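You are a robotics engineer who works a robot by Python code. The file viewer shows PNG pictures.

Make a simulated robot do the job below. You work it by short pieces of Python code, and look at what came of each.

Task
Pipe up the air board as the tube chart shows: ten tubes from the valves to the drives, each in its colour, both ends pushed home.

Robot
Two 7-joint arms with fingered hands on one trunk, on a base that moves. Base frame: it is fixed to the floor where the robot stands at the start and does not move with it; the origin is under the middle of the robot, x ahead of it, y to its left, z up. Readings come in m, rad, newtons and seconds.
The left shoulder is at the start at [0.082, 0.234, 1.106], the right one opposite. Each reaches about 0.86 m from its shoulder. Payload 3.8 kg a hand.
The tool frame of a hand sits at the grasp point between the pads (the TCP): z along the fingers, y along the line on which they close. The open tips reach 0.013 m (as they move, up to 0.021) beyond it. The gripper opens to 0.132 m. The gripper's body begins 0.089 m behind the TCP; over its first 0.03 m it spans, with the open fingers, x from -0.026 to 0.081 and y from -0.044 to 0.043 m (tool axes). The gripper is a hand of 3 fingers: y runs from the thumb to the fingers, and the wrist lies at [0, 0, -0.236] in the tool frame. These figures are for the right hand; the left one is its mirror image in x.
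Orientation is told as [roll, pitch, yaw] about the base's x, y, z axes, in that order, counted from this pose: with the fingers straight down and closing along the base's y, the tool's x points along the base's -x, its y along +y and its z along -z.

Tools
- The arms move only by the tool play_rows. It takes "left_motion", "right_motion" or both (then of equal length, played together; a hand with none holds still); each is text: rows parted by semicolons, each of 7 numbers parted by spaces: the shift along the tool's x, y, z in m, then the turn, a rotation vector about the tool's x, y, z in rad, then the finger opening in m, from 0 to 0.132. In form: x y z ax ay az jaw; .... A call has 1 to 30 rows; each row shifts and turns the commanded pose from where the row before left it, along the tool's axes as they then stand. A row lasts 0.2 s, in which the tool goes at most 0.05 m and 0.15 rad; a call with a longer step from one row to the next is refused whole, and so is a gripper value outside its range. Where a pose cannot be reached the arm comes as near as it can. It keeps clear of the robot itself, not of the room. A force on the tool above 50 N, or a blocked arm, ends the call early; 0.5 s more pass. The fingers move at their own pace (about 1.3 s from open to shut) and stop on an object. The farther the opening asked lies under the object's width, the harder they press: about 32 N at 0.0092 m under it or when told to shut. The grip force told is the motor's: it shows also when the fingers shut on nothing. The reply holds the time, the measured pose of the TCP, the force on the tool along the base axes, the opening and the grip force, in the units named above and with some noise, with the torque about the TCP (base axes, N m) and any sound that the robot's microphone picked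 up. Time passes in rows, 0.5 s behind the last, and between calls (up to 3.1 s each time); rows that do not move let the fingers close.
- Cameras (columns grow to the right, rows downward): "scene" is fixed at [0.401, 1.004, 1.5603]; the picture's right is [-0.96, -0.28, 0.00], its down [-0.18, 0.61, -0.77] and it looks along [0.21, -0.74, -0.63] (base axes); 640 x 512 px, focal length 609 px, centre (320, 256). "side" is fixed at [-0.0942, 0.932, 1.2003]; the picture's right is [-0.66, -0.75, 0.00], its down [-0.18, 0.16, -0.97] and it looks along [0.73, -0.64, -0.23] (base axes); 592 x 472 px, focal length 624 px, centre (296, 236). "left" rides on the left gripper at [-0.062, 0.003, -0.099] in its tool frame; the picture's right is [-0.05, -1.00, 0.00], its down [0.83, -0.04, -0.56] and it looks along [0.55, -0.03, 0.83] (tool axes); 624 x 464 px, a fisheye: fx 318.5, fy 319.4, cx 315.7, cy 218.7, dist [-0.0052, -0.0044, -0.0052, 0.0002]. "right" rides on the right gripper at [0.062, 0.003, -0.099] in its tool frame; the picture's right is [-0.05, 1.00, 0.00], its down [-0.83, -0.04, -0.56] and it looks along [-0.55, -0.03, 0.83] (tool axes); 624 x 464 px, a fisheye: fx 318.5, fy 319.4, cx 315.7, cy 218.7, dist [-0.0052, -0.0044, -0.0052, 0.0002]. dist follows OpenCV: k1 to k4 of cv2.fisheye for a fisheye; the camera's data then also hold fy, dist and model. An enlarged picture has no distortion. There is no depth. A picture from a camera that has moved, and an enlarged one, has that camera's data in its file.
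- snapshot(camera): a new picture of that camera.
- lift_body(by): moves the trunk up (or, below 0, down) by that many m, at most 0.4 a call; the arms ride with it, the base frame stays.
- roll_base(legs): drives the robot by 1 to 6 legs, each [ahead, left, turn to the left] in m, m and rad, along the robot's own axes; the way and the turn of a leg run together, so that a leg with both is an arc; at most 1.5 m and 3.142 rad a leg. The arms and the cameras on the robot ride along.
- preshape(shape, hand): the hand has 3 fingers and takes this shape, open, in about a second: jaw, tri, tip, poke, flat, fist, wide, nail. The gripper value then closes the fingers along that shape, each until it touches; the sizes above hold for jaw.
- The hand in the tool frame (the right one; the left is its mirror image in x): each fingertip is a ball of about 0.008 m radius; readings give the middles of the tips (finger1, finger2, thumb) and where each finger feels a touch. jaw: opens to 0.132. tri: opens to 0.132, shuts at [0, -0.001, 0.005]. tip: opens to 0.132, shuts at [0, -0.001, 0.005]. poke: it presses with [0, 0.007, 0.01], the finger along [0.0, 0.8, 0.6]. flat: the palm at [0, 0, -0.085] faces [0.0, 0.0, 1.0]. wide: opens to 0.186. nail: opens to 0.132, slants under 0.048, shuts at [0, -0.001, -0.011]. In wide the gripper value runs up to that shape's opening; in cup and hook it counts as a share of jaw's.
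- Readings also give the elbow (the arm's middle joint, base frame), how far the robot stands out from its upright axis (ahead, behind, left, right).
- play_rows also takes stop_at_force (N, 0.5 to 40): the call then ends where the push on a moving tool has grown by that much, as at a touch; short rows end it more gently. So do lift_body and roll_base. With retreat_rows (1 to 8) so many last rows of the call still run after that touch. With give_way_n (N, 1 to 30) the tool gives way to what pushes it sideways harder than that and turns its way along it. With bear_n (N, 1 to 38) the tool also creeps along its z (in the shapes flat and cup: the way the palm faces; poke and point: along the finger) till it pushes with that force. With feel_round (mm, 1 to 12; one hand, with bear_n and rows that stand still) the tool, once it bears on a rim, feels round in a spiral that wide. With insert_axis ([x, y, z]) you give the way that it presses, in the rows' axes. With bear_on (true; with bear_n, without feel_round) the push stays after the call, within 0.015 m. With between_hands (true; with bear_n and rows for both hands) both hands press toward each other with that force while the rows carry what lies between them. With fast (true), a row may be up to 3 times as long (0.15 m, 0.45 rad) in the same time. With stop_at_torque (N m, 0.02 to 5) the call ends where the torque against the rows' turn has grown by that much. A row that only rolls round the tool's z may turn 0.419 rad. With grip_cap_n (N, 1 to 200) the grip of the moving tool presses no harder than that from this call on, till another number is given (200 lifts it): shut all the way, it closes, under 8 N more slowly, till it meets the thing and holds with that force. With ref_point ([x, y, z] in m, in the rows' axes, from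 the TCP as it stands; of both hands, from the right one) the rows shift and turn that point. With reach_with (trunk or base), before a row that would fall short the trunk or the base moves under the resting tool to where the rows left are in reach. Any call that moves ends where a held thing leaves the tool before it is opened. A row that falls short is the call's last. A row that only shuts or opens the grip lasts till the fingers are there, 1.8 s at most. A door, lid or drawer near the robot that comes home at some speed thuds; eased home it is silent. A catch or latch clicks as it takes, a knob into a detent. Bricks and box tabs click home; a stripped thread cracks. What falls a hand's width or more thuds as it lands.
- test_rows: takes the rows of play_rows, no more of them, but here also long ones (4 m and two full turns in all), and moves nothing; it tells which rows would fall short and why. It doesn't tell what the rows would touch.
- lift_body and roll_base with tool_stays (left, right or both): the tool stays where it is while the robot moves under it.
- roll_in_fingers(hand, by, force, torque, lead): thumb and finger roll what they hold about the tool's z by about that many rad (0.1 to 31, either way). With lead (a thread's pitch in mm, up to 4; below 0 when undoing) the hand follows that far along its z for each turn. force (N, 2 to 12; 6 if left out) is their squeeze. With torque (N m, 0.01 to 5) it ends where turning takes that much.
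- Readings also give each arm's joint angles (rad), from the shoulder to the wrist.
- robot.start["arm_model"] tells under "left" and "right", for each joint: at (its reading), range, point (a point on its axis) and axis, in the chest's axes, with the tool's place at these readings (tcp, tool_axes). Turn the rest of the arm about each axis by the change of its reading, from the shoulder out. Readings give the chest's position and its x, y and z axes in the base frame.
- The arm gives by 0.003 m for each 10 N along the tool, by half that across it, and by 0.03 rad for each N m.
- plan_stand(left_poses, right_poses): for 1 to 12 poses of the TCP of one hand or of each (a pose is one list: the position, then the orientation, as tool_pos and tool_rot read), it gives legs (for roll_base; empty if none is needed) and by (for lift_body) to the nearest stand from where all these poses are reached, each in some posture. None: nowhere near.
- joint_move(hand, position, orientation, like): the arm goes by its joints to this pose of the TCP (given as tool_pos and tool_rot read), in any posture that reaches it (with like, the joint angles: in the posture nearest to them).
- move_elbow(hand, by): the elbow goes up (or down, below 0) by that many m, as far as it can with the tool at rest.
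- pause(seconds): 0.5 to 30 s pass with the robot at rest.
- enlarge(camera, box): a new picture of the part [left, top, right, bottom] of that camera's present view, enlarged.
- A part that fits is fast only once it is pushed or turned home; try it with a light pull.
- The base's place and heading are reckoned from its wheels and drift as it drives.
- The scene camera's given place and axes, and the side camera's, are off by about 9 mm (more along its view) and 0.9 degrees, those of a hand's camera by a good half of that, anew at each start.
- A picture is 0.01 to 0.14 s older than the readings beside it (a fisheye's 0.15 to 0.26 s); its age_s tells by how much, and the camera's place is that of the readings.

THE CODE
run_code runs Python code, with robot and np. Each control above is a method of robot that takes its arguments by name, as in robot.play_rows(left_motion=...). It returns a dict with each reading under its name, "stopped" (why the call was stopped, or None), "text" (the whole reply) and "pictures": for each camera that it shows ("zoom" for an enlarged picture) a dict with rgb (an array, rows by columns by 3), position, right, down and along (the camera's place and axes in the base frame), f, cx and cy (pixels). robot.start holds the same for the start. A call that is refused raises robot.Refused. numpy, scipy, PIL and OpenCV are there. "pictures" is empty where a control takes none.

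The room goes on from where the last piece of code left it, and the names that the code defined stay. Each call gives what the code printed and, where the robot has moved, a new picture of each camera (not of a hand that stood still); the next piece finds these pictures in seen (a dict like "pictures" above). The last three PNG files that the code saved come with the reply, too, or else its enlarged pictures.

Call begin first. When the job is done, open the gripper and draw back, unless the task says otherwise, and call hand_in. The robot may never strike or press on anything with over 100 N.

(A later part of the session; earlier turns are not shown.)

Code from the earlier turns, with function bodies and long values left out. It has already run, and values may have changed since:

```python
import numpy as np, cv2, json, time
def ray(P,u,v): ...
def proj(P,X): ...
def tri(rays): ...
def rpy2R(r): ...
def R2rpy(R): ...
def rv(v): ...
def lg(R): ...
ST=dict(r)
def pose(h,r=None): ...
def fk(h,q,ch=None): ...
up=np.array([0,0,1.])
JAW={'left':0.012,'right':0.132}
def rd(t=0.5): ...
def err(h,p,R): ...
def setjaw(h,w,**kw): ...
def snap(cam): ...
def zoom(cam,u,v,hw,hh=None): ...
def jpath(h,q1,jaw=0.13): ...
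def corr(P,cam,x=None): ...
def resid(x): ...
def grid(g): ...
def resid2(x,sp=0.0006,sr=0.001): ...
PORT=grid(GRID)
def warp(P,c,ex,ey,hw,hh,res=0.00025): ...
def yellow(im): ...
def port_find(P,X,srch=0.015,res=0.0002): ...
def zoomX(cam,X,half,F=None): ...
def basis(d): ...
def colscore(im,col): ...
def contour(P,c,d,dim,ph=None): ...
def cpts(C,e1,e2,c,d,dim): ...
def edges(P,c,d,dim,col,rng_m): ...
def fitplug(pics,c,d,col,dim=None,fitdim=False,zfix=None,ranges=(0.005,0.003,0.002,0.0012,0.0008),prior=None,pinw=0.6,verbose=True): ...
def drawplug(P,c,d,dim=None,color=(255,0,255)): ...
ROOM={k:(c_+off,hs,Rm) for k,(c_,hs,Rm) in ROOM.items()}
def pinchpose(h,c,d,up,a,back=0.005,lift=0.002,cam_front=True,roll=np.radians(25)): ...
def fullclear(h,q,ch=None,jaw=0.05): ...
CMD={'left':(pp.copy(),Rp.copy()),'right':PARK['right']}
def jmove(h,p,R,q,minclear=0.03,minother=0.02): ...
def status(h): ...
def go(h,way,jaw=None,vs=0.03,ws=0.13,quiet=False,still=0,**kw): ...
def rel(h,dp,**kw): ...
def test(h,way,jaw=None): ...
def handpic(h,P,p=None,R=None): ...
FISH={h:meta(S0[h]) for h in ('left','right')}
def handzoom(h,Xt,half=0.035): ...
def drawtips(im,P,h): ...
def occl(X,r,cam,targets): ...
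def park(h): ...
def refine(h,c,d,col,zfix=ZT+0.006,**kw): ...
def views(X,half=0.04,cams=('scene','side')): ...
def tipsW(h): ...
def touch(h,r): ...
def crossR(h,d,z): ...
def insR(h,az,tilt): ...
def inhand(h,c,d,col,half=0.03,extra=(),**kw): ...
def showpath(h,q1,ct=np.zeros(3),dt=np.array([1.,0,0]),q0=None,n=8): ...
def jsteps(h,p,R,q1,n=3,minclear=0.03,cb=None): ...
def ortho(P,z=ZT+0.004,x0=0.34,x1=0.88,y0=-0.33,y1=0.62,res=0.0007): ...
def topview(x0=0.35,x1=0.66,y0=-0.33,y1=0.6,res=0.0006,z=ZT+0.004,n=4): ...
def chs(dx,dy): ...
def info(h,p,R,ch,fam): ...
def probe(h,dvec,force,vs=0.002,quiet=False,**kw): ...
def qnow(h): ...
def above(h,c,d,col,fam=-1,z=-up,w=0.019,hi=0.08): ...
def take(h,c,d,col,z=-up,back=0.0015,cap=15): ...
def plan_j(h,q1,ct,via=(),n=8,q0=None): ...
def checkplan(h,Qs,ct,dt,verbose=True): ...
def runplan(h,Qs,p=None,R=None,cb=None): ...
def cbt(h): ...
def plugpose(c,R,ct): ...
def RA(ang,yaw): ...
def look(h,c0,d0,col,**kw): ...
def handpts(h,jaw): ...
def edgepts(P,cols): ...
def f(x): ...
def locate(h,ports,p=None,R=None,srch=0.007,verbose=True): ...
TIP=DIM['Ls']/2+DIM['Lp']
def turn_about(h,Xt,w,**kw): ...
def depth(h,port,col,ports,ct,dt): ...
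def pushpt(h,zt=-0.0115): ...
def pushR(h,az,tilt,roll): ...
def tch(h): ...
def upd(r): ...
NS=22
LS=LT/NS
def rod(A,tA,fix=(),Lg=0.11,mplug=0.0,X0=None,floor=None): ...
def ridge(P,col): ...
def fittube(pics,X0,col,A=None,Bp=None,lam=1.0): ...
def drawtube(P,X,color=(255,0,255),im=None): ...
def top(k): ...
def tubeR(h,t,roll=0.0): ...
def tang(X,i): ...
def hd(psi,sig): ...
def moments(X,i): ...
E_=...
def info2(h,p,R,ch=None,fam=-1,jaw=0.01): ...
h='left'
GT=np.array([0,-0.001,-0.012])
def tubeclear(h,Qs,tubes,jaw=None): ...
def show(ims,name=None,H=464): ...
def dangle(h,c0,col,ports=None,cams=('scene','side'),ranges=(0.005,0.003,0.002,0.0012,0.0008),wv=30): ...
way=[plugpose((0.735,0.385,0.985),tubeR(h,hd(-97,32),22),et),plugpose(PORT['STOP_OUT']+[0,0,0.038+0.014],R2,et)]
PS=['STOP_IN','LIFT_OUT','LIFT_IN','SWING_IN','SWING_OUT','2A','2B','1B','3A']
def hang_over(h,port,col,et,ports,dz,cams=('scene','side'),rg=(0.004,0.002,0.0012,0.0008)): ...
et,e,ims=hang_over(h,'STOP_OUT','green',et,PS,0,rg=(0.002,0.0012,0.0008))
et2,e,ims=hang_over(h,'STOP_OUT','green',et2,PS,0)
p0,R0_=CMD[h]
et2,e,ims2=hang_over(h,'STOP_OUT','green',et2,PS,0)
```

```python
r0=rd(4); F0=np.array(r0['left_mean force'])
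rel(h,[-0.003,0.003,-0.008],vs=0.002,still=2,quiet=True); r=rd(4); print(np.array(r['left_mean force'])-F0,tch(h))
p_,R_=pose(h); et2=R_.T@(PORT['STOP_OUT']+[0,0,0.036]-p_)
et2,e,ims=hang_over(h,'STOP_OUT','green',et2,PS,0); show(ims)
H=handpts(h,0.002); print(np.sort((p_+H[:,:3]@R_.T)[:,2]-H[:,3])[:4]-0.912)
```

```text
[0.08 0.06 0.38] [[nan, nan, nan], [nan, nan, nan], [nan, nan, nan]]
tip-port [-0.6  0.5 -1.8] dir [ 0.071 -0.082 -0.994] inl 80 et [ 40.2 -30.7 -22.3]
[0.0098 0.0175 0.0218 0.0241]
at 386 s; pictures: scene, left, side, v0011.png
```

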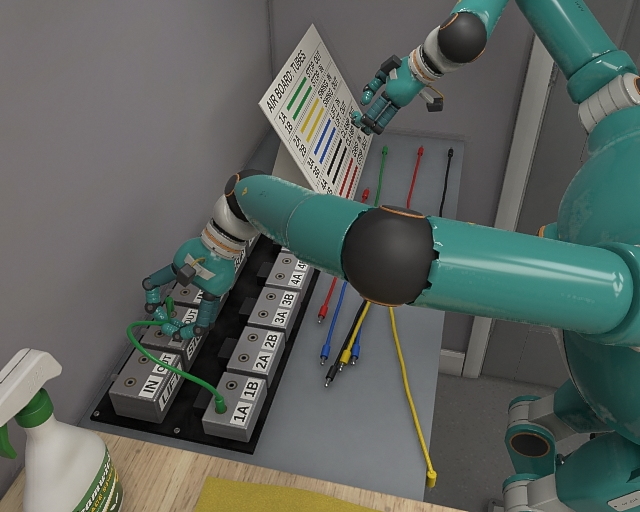

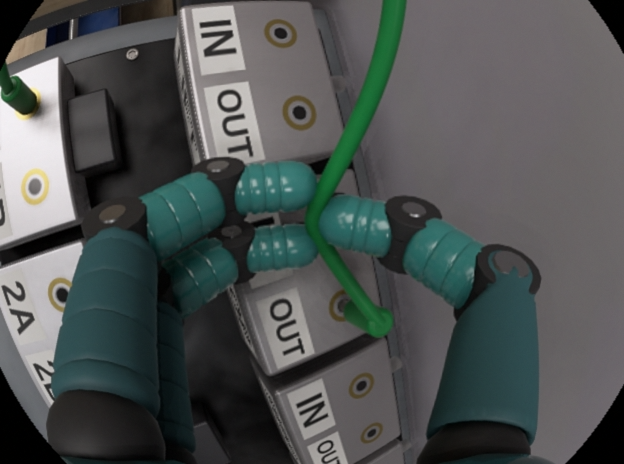

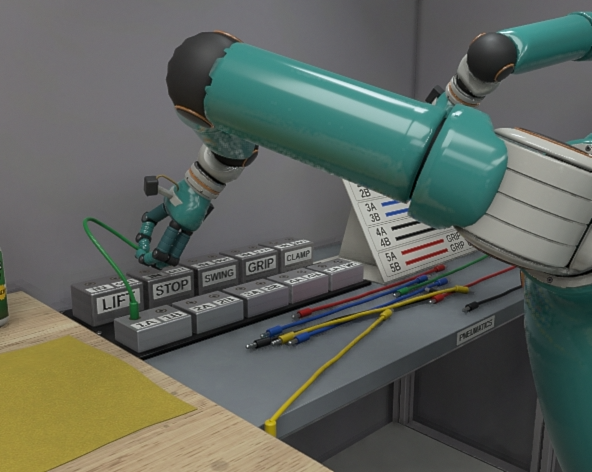

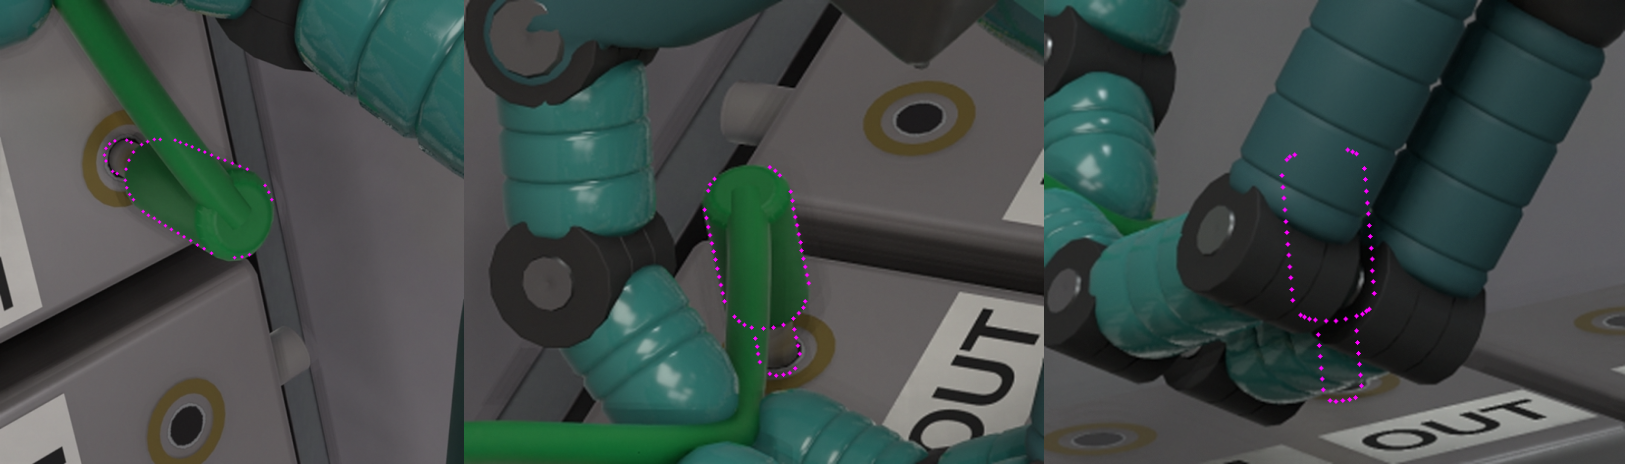

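```python
rel(h,[0.006,-0.004,0.04],vs=0.006,quiet=True,still=2)
et=np.array([0.0465,-0.0233,-0.011])
R3=tubeR(h,hd(-112,24),-8)
way=[plugpose((0.72,0.34,0.975),tubeR(h,hd(-100,27),12),et),plugpose((0.647,0.255,0.945),R3,et),plugpose((0.647,0.252,0.931),R3,et),plugpose((0.647,0.262,0.922),R3,et),plugpose((0.647,0.275,0.908),R3,et),plugpose((0.647,0.282,0.902),R3,et)]
print(test(h,way)); H=handpts(h,0.012); print(np.sort((way[-1][0]+H[:,:3]@R3.T)[:,2]-H[:,3])[:4]-0.892)
go(h,way[:2],vs=0.012,ws=0.06,still=4,quiet=True); r=go(h,way[2:],vs=0.004,still=2,stop_at_force=5)
show([zoom(h,330,290,120)['rgb']]+[P['rgb'] for P in views(np.array([0.647,0.28,0.9]),0.06)])
```

```text
every row is in reach
[0.0211 0.0223 0.0227 0.0278]
left at [0.6419 0.3334 0.9134] cmd-meas [-0.6  0.1  0.5] 0.3deg F [0.0, -0.6, 0.0] w 0.0 g 9.6 q [ 2.29  0.7  -1.8   1.39  1.76 -1.65 -2.42]
at 396 s; pictures: scene, left, side, v0012.png
```

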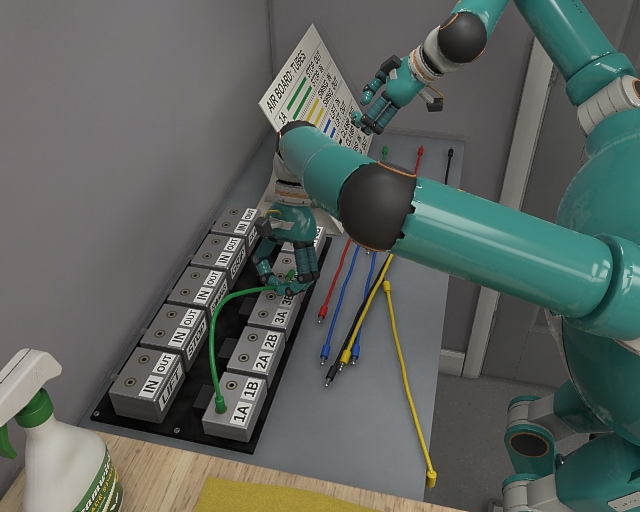

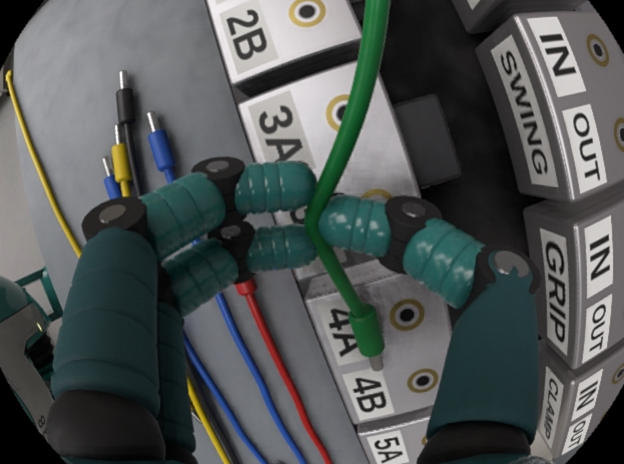

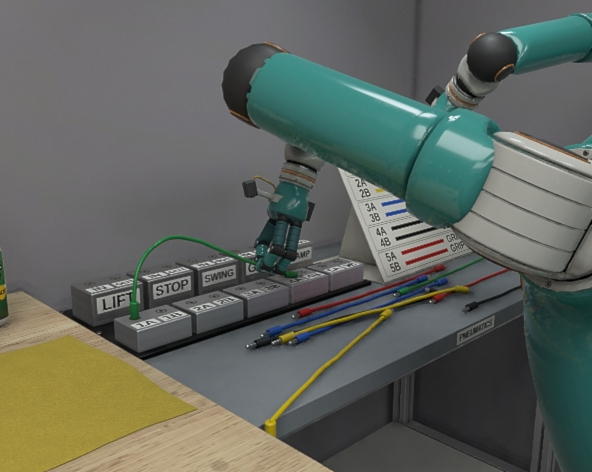

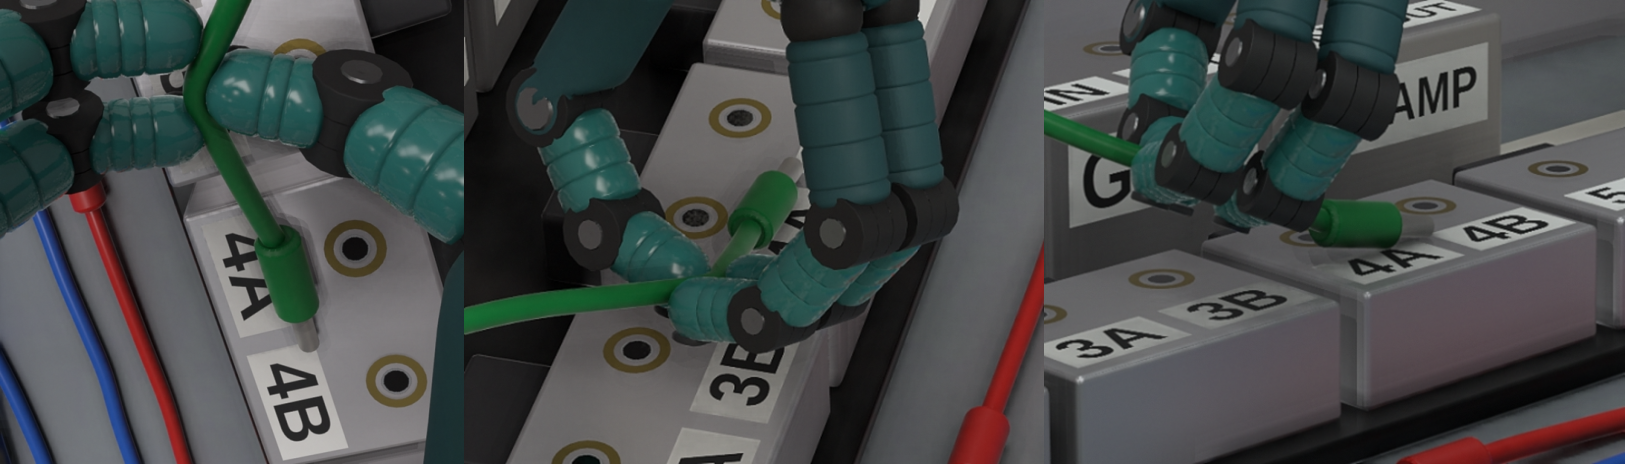

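```python
rel(h,[0,0,-0.003],quiet=True); setjaw(h,0.012,grip_cap_n=200); setjaw(h,0.03)
rel(h,-0.05*CMD[h][1][:,2],vs=0.012,quiet=True,still=3)
def scan_S(h,valve,col,c0,d0,zfix=None,X0=None,ports=None,usehand=True):
    pics=views(c0,0.04)
    if usehand:
        pt,Rt=locate(h,ports,verbose=False) if ports else pose(h); pics.append(handpic(h,handzoom(h,Rt.T@(c0-pt),0.04),pt,Rt))
    c,d,_,inl=fitplug(pics,c0,d0,col,zfix=zfix,ranges=(0.008,0.005,0.003,0.002,0.0012,0.0008)); E=c-d*0.012
    mid=(top(valve)+E)/2+[0,0,0.03]; tp=views(mid,0.16)
    if usehand: tp.append(handpic(h,zoom(h,*np.clip(proj(handpic(h,FISH[h],pt,Rt),E+0.12*(top(valve)-E)+[0,0,0.015]),130,[490,330]),130),pt,Rt))
    X=fittube(tp,rod(top(valve),up,[(NS,E,None)]),col,top(valve),E)
    return c,d,X,[drawplug(P,c,d) for P in pics],[drawtube(P,X) for P in tp]
c,d,X,im1,im2=scan_S(h,'1A','green',np.array([0.65,0.265,0.899]),[0,-1,0],ports=['3A','3B','4A','4B','2B','2A','SWING_OUT','GRIP_IN'])
show(im1); show(im2); print(X[-5:],tang(X,21))
```

```text
plug green [0.6561 0.2698 0.9005] [-0.5002 -0.818  -0.2842] inl 57 / 87 
[[0.6447 0.3284 0.9277]
 [0.6438 0.3156 0.9198]
 [0.6462 0.3026 0.9129]
 [0.6522 0.29   0.9075]
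 [0.6604 0.278  0.9029]] [ 0.4714 -0.8171 -0.3318]
at 400 s; pictures: scene, left, side, v0013.png, v0014.png
```

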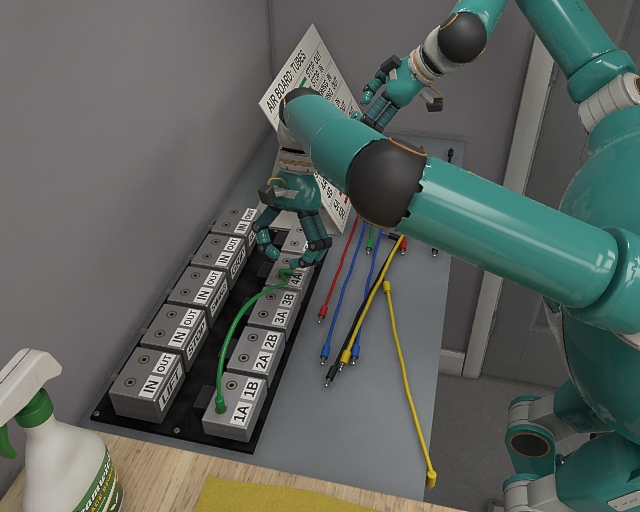

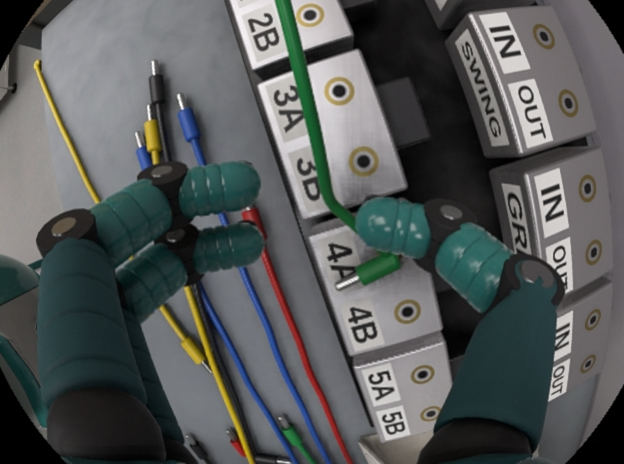

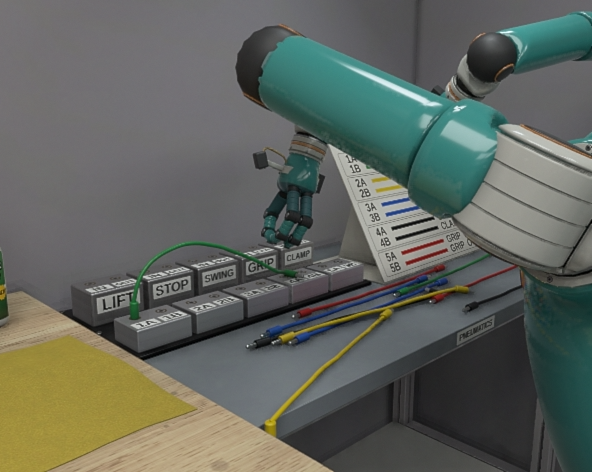

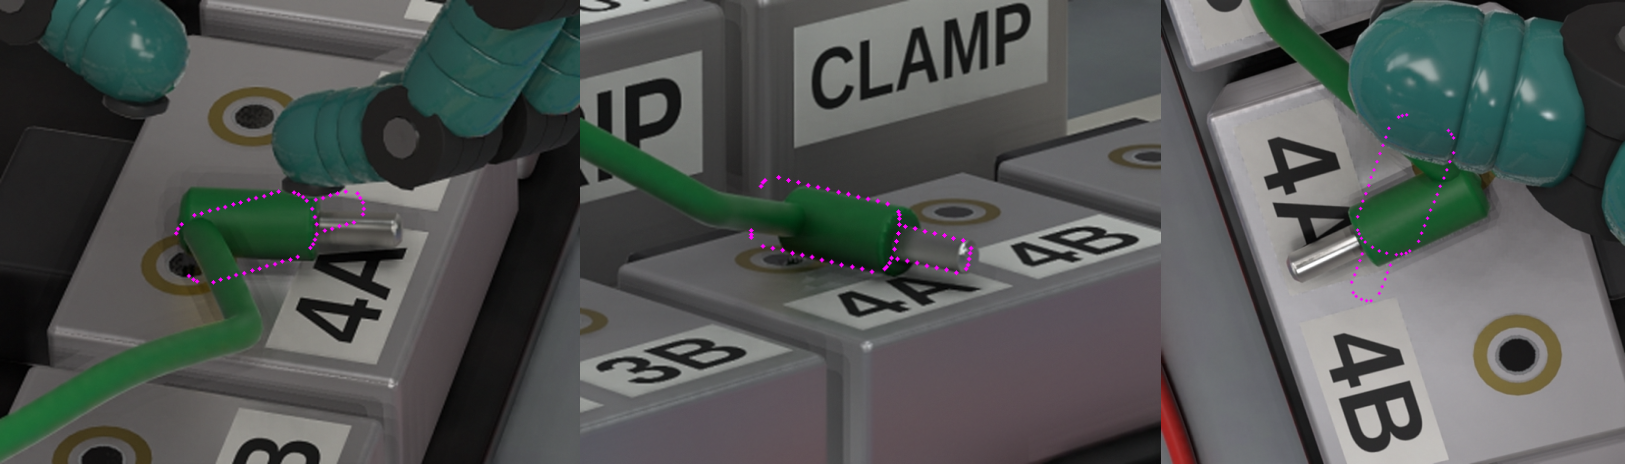

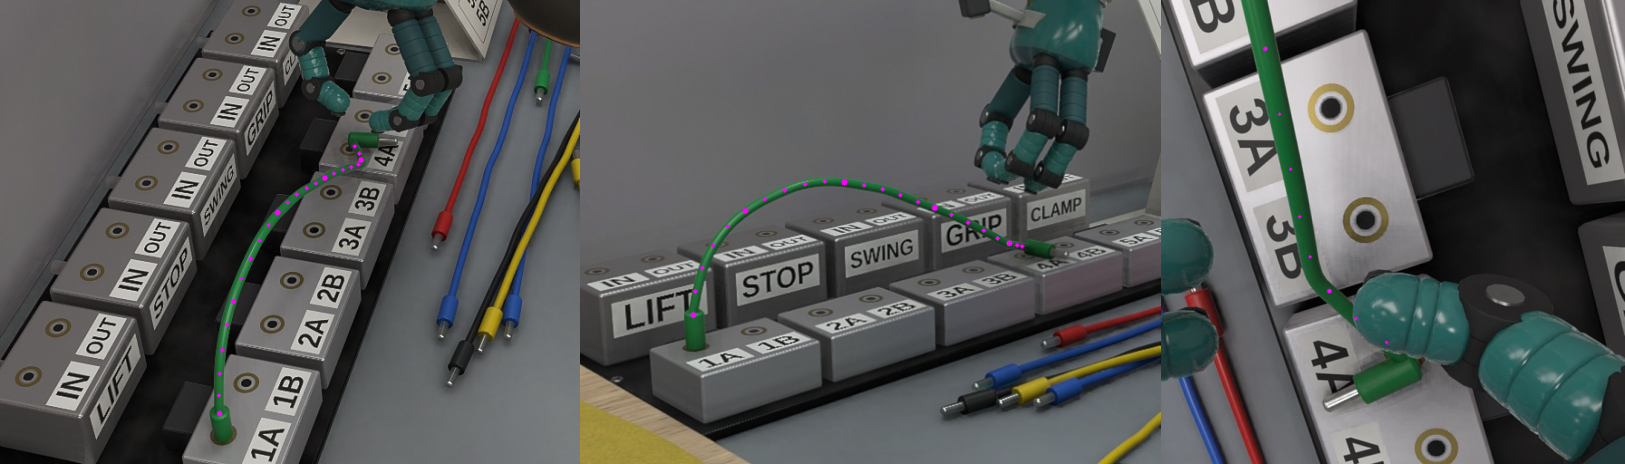

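```python
TW=[np.zeros(3),np.eye(3)]   # world from odometry
def pose(h,r=None):
    r=r or ST
    return TW[0]+TW[1]@np.array(r[h+'_tool_pos']),TW[1]@rpy2R(r[h+'_tool_rot'])
def chest(r=None):
    r=r or ST
    u,s,vt=np.linalg.svd(np.array(r['chest axes']).T)
    return TW[0]+TW[1]@np.array(r['chest position']),TW[1]@u@vt
def jm(h,p,R,q):
    return upd(robot.joint_move(hand=h,position=[float(x) for x in TW[1].T@(np.array(p)-TW[0])],orientation=[float(x) for x in R2rpy(TW[1].T@R)],like=[float(x) for x in q]))
def jmove(h,p,R,q,minclear=0.03,minother=0.02,tubes=None):
    c=jpath(h,q,JAW[h]); tc=tubeclear(h,[q],tubes) if tubes else 9
    if c[0]<minclear or c[-1]<minother or tc<0.01: print('NOT moved, path',c,'tubes',tc); return None
    r=jm(h,p,R,q); CMD[h]=(np.array(p,float),R) if not r['stopped'] else pose(h)
    print('jmove',h,float(c[0]),c[1],float(c[-1]),'stopped',r['stopped'],r[h+'_joint angles'],'err',np.round(err(h,p,R)[0]*1e3,1)); return r
def runplan(h,Qs,p=None,R=None,cb=None):
    for i,q in enumerate(Qs):
        t,Rq=(p,R) if (i==len(Qs)-1 and p is not None) else fk(h,q)[:2]
        r=jm(h,t,Rq,q)
        if r['stopped']: print('STOPPED',i,r['stopped']); CMD[h]=pose(h); return False
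        CMD[h]=(np.array(t,float),Rq)
        if np.abs(qnow(h)-q).max()>0.5: print('posture differs',qnow(h),q); return False
        if cb and cb(i) is False: return False
    status(h); return True
def basenow():
    b=ST['robot x, y, heading']; p=TW[0]+TW[1]@np.array([b[0],b[1],0]); return np.array([p[0],p[1],b[2]+np.arctan2(TW[1][1,0],TW[1][0,0])])
def drive(x,y,yaw=0.0):
    b=basenow(); d=rv([0,0,-b[2]])@np.array([x-b[0],y-b[1],0]); ch=chest(); out=[]
    for hh in ('left','right'):
        for f in (0.5,1):
            Rz=rv([0,0,f*(yaw-b[2])]); c2=(Rz@(ch[0]-[b[0],b[1],0])+[b[0]+f*(x-b[0]),b[1]+f*(y-b[1]),0],Rz@ch[1]); out.append(float(fullclear(hh,qnow(hh),c2,JAW[hh])[0]))
    if min(out)<0.03: print('NOT driven',out); return None
    r=upd(robot.roll_base(legs=[[float(d[0]),float(d[1]),float(yaw-b[2])]])); print('drive',r['stopped'],basenow(),np.round(out,3)); rd()
    for hh in ('left','right'): CMD[hh]=pose(hh)
    return r
def reloc(h,ports=None):
    p,R=pose(h); pt,Rt=locate(h,ports or list(PORT),srch=0.014)
    yaw=lg(Rt@R.T)[2]; Rz=rv([0,0,yaw]); dt=pt-Rz@p; dt[2]=0
    TW[0]=Rz@TW[0]+dt; TW[1]=Rz@TW[1]
    for hh in CMD: CMD[hh]=(Rz@CMD[hh][0]+dt,Rz@CMD[hh][1])
    print('TW',TW[0],np.degrees(lg(TW[1])[2]))
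rel('left',[0,0.06,0.13],vs=0.025,quiet=True)
drive(0.135,0.2); reloc('left',['1B','2A','2B','3A','3B','STOP_IN','STOP_OUT','SWING_IN','SWING_OUT','GRIP_IN','LIFT_OUT'])
```

```text
drive None [ 0.1322  0.2034 -0.001 ] [0.136 0.109 0.096 0.071]
locate [('1B', 0.95), ('2A', 0.95), ('2B', 0.96), ('3A', 0.96), ('3B', 0.95), ('STOP_IN', 0.96), ('STOP_OUT', 0.95), ('SWING_IN', 0.96), ('SWING_OUT', 0.62), ('GRIP_IN', 1.0)] dp [-1.4  0.1 -0.6] dr [-0.05  0.16  0.17] res 12.68
TW [-0.0003 -0.0019  0.    ] 0.16663243476877715
at 404 s; pictures: scene, right, left, side, 866_zoom.png, 867_zoom.png, 868_zoom.png
```

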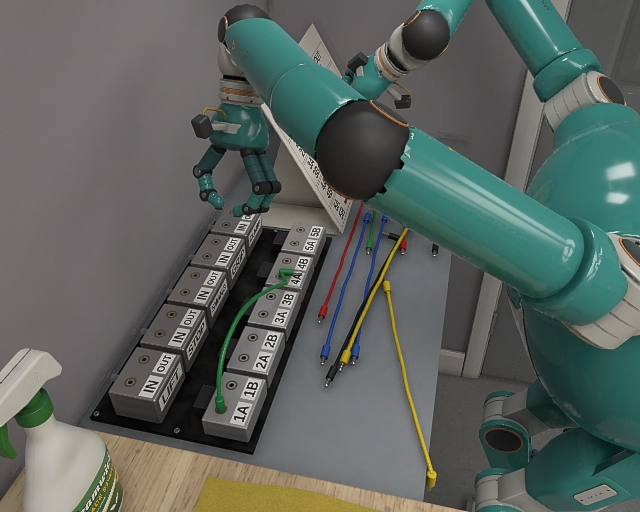

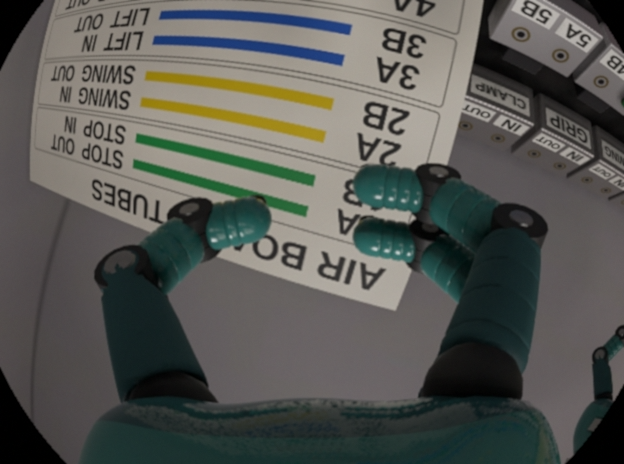

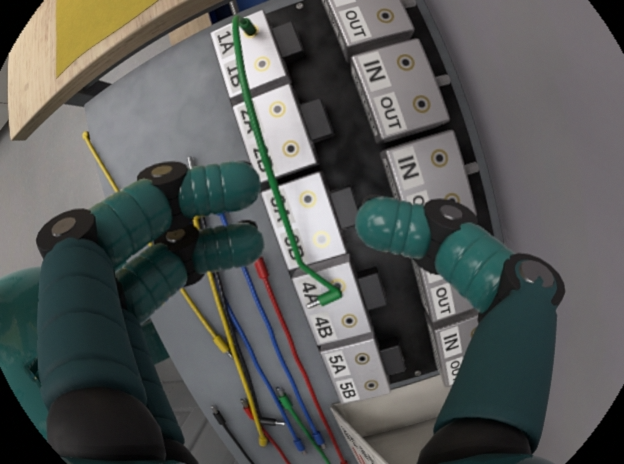

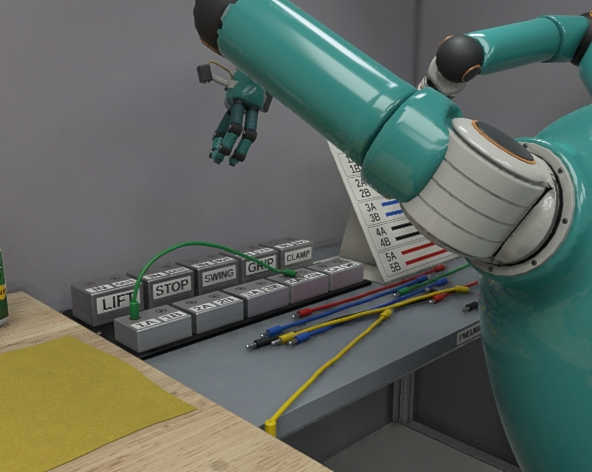

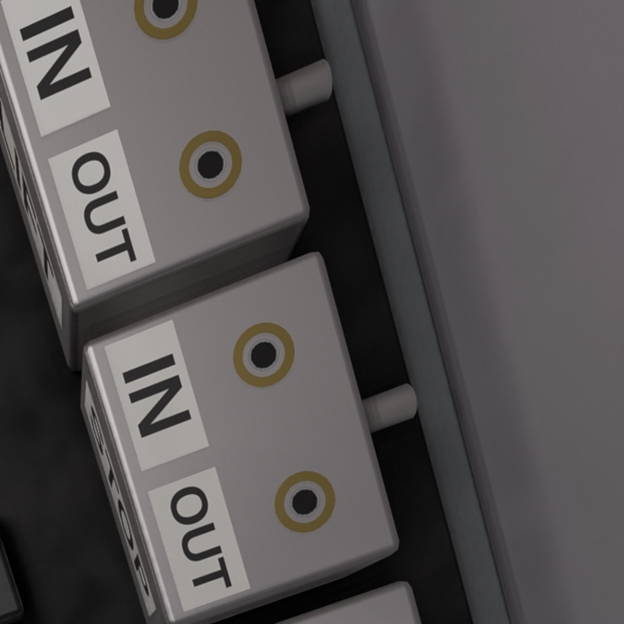

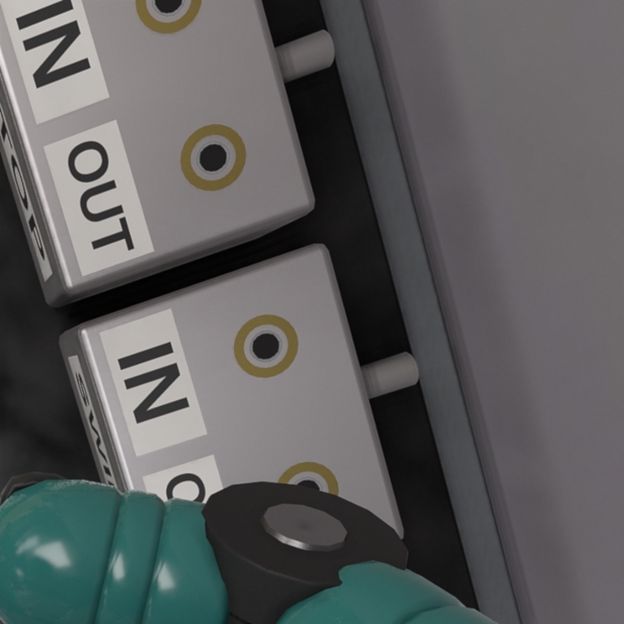

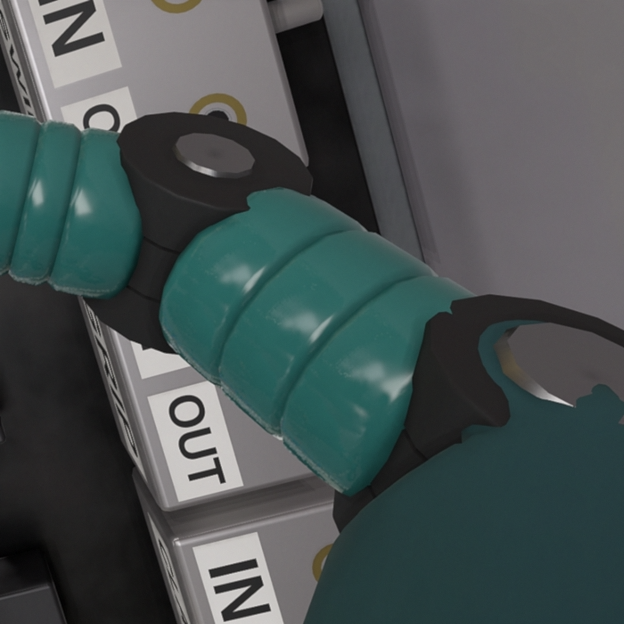

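```python
import inspect
tv=topview(0.35,0.88,-0.33,0.62,res=0.0007)
from PIL import Image
Image.fromarray(tv).save('tv.png')
a=snap('scene'); b=snap('side')
show([a['rgb'],b['rgb']],'ov.png')
status('left'); status('right')
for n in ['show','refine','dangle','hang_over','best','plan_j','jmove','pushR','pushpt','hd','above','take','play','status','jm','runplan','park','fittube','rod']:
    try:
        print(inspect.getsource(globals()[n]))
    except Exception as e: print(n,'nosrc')
```

```text
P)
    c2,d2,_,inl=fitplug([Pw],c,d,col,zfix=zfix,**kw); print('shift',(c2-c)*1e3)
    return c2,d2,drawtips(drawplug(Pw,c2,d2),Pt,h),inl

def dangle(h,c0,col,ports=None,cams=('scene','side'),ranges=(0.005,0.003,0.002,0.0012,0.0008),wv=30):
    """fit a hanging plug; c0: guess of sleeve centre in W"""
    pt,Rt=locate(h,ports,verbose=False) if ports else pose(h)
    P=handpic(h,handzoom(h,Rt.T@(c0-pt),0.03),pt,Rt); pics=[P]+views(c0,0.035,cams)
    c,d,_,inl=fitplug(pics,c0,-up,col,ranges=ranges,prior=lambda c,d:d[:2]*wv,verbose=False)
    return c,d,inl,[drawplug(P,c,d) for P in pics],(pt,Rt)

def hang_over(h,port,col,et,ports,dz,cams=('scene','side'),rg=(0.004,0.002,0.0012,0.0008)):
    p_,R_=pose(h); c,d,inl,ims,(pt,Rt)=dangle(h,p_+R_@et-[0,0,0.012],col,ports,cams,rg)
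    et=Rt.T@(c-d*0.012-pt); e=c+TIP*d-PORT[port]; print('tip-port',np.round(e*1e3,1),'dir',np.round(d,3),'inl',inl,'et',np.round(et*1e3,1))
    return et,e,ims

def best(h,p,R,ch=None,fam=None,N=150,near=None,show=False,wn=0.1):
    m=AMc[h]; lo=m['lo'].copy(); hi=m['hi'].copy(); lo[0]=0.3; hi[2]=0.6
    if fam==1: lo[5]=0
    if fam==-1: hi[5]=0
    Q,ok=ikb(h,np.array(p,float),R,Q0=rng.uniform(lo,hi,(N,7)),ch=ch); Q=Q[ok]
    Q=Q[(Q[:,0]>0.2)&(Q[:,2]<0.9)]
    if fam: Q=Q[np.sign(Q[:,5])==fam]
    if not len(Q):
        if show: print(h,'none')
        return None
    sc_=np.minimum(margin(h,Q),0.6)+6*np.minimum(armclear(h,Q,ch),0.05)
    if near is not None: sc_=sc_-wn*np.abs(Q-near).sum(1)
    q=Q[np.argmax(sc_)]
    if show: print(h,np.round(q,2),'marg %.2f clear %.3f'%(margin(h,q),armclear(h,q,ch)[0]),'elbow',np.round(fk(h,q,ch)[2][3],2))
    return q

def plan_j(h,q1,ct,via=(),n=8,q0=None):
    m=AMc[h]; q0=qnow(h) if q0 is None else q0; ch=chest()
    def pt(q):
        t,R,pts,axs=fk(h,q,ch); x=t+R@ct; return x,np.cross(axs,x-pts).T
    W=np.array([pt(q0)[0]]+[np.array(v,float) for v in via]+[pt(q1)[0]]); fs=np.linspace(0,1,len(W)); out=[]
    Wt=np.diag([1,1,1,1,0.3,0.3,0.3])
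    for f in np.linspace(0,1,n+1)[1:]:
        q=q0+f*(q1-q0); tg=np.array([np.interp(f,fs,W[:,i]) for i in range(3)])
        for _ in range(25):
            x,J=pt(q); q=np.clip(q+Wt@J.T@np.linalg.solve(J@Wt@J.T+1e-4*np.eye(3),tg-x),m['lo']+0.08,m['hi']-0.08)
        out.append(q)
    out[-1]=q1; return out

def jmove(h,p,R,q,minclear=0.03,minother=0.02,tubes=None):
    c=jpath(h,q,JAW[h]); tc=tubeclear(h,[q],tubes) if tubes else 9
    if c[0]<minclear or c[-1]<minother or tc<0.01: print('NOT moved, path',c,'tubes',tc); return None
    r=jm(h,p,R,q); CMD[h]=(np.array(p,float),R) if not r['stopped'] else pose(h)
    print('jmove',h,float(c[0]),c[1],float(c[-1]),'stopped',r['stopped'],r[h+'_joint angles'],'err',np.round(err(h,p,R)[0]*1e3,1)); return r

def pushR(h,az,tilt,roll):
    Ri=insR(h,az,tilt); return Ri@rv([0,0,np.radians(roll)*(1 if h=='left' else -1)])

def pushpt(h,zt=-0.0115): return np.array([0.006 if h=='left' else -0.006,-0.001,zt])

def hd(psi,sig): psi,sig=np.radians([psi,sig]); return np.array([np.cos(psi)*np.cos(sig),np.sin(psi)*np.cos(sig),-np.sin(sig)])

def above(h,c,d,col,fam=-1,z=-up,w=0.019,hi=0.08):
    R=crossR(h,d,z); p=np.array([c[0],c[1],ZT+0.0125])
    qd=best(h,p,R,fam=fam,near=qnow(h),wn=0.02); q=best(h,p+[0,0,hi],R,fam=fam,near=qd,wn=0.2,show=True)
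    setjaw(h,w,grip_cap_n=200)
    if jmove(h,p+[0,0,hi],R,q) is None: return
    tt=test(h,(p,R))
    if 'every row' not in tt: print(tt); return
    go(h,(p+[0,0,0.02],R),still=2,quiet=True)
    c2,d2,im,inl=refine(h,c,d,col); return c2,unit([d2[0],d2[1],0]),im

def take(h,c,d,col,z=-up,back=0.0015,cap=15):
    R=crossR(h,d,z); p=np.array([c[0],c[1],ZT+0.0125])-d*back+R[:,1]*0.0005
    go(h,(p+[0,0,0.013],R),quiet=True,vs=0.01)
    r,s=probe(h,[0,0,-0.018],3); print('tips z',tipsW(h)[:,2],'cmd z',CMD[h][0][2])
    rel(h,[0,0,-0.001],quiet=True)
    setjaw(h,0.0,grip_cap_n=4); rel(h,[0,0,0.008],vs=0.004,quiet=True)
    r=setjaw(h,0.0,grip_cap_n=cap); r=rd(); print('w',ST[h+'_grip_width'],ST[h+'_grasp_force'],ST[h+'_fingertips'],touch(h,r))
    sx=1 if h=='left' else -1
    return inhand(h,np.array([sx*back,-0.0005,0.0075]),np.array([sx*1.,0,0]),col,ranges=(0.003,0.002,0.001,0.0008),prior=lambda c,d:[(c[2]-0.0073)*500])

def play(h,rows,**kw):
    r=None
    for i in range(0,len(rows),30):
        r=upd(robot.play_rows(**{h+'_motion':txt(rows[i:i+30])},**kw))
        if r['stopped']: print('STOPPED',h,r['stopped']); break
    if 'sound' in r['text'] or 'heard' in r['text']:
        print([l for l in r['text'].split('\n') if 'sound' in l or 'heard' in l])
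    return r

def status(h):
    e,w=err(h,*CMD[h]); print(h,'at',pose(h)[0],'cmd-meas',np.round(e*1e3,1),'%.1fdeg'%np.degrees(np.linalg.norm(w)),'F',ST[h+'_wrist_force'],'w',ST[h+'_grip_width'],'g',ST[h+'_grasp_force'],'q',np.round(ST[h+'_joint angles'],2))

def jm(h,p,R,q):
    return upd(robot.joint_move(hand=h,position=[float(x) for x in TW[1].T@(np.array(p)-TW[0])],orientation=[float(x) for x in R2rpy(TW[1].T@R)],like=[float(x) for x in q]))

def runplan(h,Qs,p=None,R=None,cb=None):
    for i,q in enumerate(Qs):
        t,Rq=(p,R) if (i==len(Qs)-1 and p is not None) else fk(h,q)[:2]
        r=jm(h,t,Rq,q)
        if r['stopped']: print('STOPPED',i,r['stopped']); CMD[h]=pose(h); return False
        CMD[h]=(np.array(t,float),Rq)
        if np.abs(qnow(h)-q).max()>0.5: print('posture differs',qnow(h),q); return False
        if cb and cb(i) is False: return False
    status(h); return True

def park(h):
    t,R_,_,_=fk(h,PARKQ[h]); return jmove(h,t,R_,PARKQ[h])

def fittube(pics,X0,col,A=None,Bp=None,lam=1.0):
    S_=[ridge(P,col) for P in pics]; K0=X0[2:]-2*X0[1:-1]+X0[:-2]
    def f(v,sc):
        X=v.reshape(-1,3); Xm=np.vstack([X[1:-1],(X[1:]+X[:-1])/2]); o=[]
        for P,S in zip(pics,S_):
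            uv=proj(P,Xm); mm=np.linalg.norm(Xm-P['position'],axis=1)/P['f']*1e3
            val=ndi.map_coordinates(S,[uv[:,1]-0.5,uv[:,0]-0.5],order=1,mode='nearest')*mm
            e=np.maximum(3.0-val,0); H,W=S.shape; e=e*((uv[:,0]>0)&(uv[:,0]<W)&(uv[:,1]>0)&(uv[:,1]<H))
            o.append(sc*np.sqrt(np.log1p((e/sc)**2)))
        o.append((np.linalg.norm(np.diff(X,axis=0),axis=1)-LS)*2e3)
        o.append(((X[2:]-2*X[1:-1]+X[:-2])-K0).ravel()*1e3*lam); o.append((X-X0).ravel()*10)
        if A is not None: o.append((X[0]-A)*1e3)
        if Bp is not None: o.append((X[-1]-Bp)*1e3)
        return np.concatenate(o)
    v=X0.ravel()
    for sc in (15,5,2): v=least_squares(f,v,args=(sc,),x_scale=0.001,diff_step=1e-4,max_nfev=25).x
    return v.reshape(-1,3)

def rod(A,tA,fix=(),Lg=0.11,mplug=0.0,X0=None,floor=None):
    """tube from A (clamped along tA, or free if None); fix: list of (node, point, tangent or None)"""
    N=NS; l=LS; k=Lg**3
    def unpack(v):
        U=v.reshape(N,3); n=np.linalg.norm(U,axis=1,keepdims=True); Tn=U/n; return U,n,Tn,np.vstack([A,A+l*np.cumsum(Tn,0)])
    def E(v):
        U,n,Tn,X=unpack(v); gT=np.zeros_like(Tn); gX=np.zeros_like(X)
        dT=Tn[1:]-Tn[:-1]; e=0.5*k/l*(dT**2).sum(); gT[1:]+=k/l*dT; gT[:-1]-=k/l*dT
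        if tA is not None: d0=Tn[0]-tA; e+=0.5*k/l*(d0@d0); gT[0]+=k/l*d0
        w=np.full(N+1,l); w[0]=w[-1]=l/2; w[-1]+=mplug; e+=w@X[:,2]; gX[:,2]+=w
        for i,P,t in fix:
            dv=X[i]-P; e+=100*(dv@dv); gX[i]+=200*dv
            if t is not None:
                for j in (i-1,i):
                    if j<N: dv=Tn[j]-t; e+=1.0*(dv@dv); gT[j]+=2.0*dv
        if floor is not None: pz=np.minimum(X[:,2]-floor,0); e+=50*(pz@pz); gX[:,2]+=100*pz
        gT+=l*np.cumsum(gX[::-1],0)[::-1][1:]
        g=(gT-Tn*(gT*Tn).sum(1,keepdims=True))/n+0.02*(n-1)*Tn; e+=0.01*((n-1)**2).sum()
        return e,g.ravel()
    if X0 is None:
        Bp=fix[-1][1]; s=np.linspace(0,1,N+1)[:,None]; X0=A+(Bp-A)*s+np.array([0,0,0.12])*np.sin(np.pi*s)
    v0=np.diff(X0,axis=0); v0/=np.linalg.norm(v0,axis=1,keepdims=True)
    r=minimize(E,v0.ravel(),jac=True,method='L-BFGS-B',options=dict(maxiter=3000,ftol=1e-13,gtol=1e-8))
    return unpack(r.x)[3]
at 404 s; pictures: tv.png, v0015.png
```

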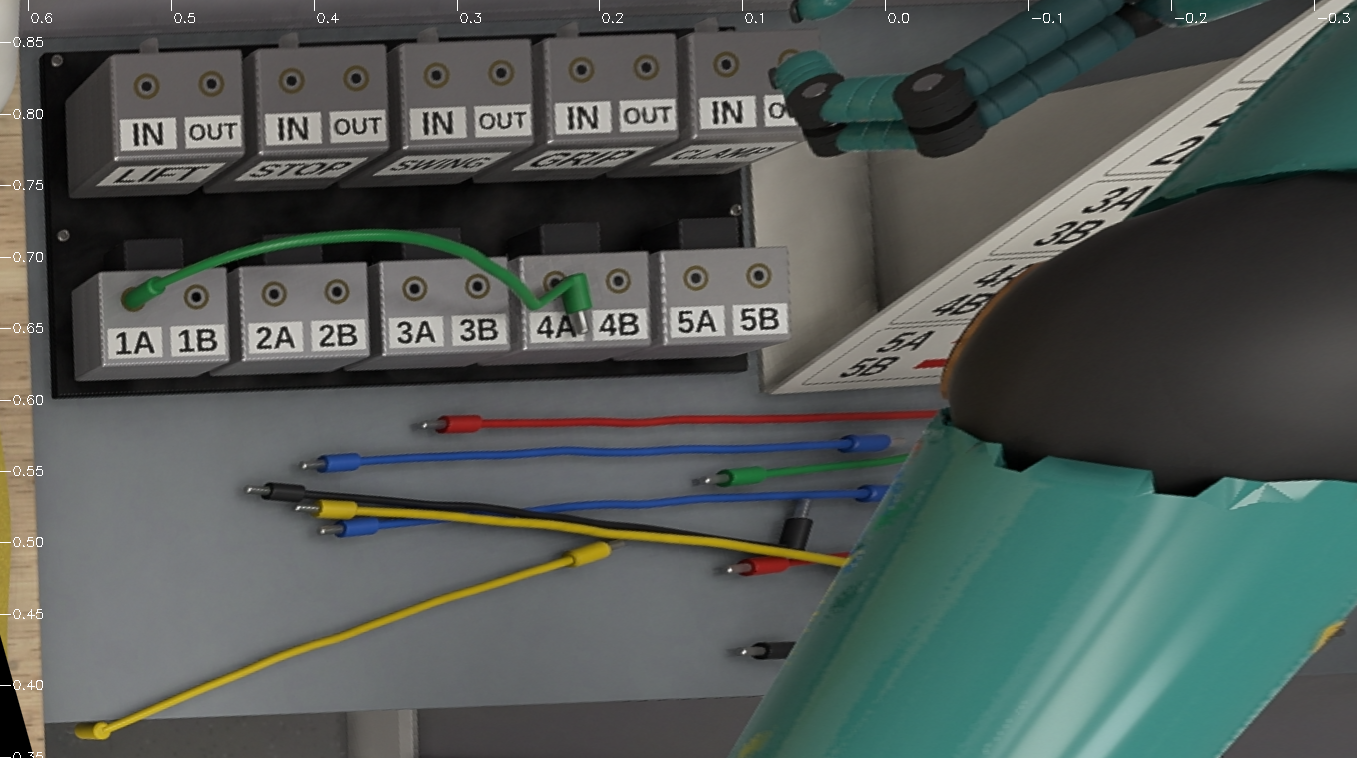

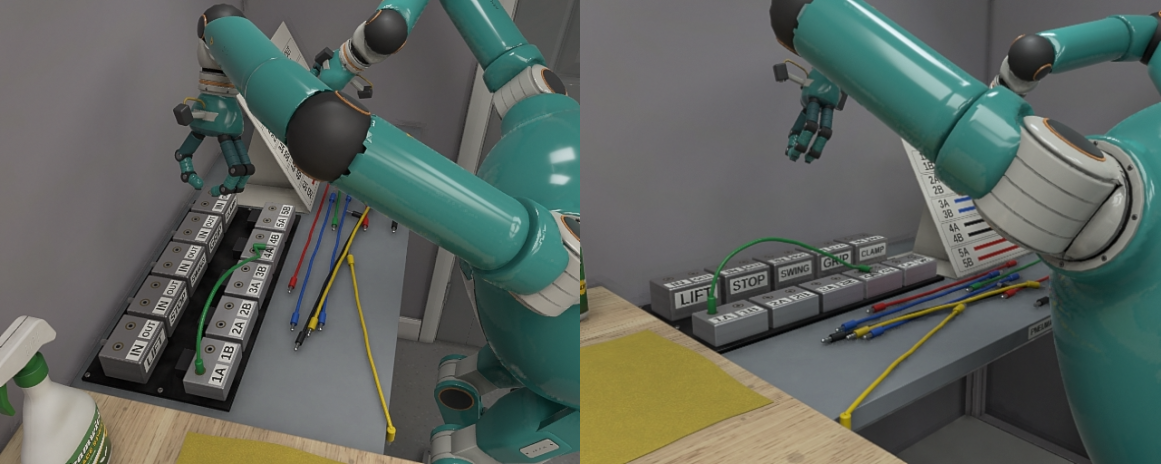

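```python
print(ROOM)
print(ST['right_fingertips'],ST['left_fingertips'])
V=views(np.array([0.655,0.295,0.91]),0.05)
show([v['rgb'] for v in V])
```

```text
{'table': (array([0.638, 0.124, 0.809]), array([0.245, 0.5  , 0.043]), array([[ 0.9991, -0.042 ,  0.    ],
       [ 0.042 ,  0.9991,  0.    ],
       [ 0.    ,  0.    ,  1.    ]])), 'wall': (array([1.368, 0.324, 1.009]), array([0.5, 1.5, 1. ]), array([[ 0.9991, -0.042 ,  0.    ],
       [ 0.042 ,  0.9991,  0.    ],
       [ 0.    ,  0.    ,  1.    ]])), 'wall2': (array([ 0.588, -0.876,  1.009]), array([1. , 0.5, 1. ]), array([[ 0.9991, -0.042 ,  0.    ],
       [ 0.042 ,  0.9991,  0.    ],
       [ 0.    ,  0.    ,  1.    ]])), 'valves': (array([0.653, 0.346, 0.869]), array([0.032, 0.228, 0.024]), array([[ 0.9991, -0.042 ,  0.    ],
       [ 0.042 ,  0.9991,  0.    ],
       [ 0.    ,  0.    ,  1.    ]])), 'drives': (array([0.783, 0.354, 0.879]), array([0.035, 0.228, 0.035]), array([[ 0.9991, -0.042 ,  0.    ],
       [ 0.042 ,  0.9991,  0.    ],
       [ 0.    ,  0.    ,  1.    ]])), 'wood': (array([0.5133, 1.0203, 0.7   ]), array([0.34 , 0.4  , 0.201]), array([[ 0.9991, -0.042 ,  0.    ],
       [ 0.042 ,  0.9991,  0.    ],
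       [ 0.    ,  0.    ,  1.    ]])), 'bottle': (array([0.748, 0.754, 1.039]), array([0.06, 0.07, 0.14]), array([[ 0.9991, -0.042 ,  0.    ],
       [ 0.042 ,  0.9991,  0.    ],
       [ 0.    ,  0.    ,  1.    ]])), 'chart': (array([ 0.7  , -0.131,  0.984]), array([0.012, 0.228, 0.155]), array([[ 0.8768, -0.042 ,  0.479 ],
       [ 0.0368,  0.9991,  0.0201],
       [-0.4794,  0.    ,  0.8776]])), 'chartleg': (array([ 0.758, -0.131,  0.929]), array([0.05, 0.2 , 0.09]), array([[ 0.9991, -0.042 ,  0.    ],
       [ 0.042 ,  0.9991,  0.    ],
       [ 0.    ,  0.    ,  1.    ]]))}
[[0.012, 0.0227, -0.0109], [-0.012, 0.0233, -0.0099], [0.0002, -0.0247, -0.0127]] [[-0.0122, 0.0232, -0.0112], [0.012, 0.0223, -0.0117], [0.0005, -0.024, -0.012]]
at 404 s; pictures: v0016.png
```

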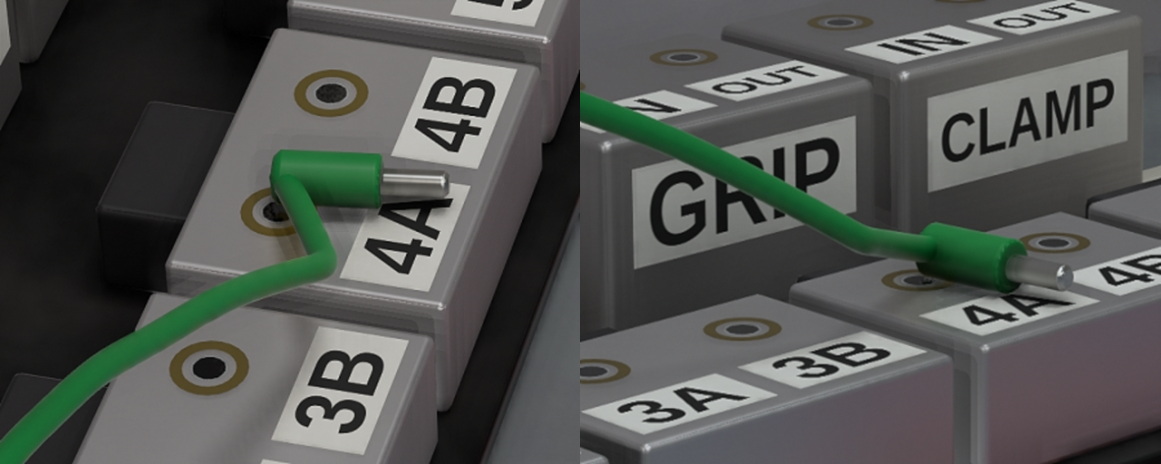

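```python
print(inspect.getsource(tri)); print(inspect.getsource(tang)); print(V[0]['rgb'].shape, NS, LS)
print(np.round(GT,3))
def px(P,u,v,H=464): 
    s=P['rgb'].shape[0]/H; return (u*s,v*s)
K=tri([(V[0],*px(V[0],326,259)),(V[1],*px(V[1],868-581,242))]); print(K)
E_=tri([(V[0],*px(V[0],283,180)),(V[1],*px(V[1],933-581,243))]); print(E_)
```

```text
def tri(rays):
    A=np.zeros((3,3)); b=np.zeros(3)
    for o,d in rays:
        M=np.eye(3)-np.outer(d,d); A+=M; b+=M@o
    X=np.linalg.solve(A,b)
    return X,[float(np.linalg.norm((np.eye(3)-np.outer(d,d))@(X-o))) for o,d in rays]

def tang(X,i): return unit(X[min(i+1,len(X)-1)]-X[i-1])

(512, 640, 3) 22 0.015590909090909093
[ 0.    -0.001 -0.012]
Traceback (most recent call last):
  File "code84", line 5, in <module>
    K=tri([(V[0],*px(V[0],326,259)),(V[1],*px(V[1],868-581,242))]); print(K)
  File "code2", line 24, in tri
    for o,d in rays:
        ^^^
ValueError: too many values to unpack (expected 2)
at 404 s; pictures: none, as the robot has not moved
```

```python
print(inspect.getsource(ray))
def tri2(V,uvs,H=464):
    rs=[]; off=0
    for P,(u,v) in zip(V,uvs):
        s=P['rgb'].shape[0]/H; r_=ray(P,(u-off)*s,v*s); rs.append(r_ if isinstance(r_,tuple) else (P['position'],r_)); off+=int(P['rgb'].shape[1]/s)
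    return tri(rs)
K,e=tri2(V,[(326,259),(868,242)]); print(K,e)
E_,e=tri2(V,[(283,180),(933,243)]); print(E_,e)
for uv in [(743,180),(700,157),(660,135),(600,108)]:
    for uv0 in [(200,305),(160,325),(130,342),(100,362),(50,410),(10,450)]:
        X,e=tri2(V,[uv0,uv])
        if e[0]<0.002: print(uv,uv0,X,e)
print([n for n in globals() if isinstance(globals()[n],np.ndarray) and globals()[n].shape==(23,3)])
```

```text
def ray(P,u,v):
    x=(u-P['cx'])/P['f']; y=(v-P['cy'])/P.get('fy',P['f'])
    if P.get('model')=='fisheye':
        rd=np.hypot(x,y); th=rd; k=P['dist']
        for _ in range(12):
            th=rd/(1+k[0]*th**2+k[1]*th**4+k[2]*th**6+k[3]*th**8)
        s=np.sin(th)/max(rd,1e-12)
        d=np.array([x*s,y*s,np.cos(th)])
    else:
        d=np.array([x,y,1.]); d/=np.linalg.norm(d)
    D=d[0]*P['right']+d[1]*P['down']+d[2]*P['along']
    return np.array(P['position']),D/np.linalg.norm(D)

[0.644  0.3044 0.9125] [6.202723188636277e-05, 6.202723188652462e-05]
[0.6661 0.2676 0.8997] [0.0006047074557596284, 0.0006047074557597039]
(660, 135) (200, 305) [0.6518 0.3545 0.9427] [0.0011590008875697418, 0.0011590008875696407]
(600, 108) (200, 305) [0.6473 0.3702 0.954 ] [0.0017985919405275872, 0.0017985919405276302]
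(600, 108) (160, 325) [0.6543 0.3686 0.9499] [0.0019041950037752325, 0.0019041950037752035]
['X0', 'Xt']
at 404 s; pictures: none, as the robot has not moved
```

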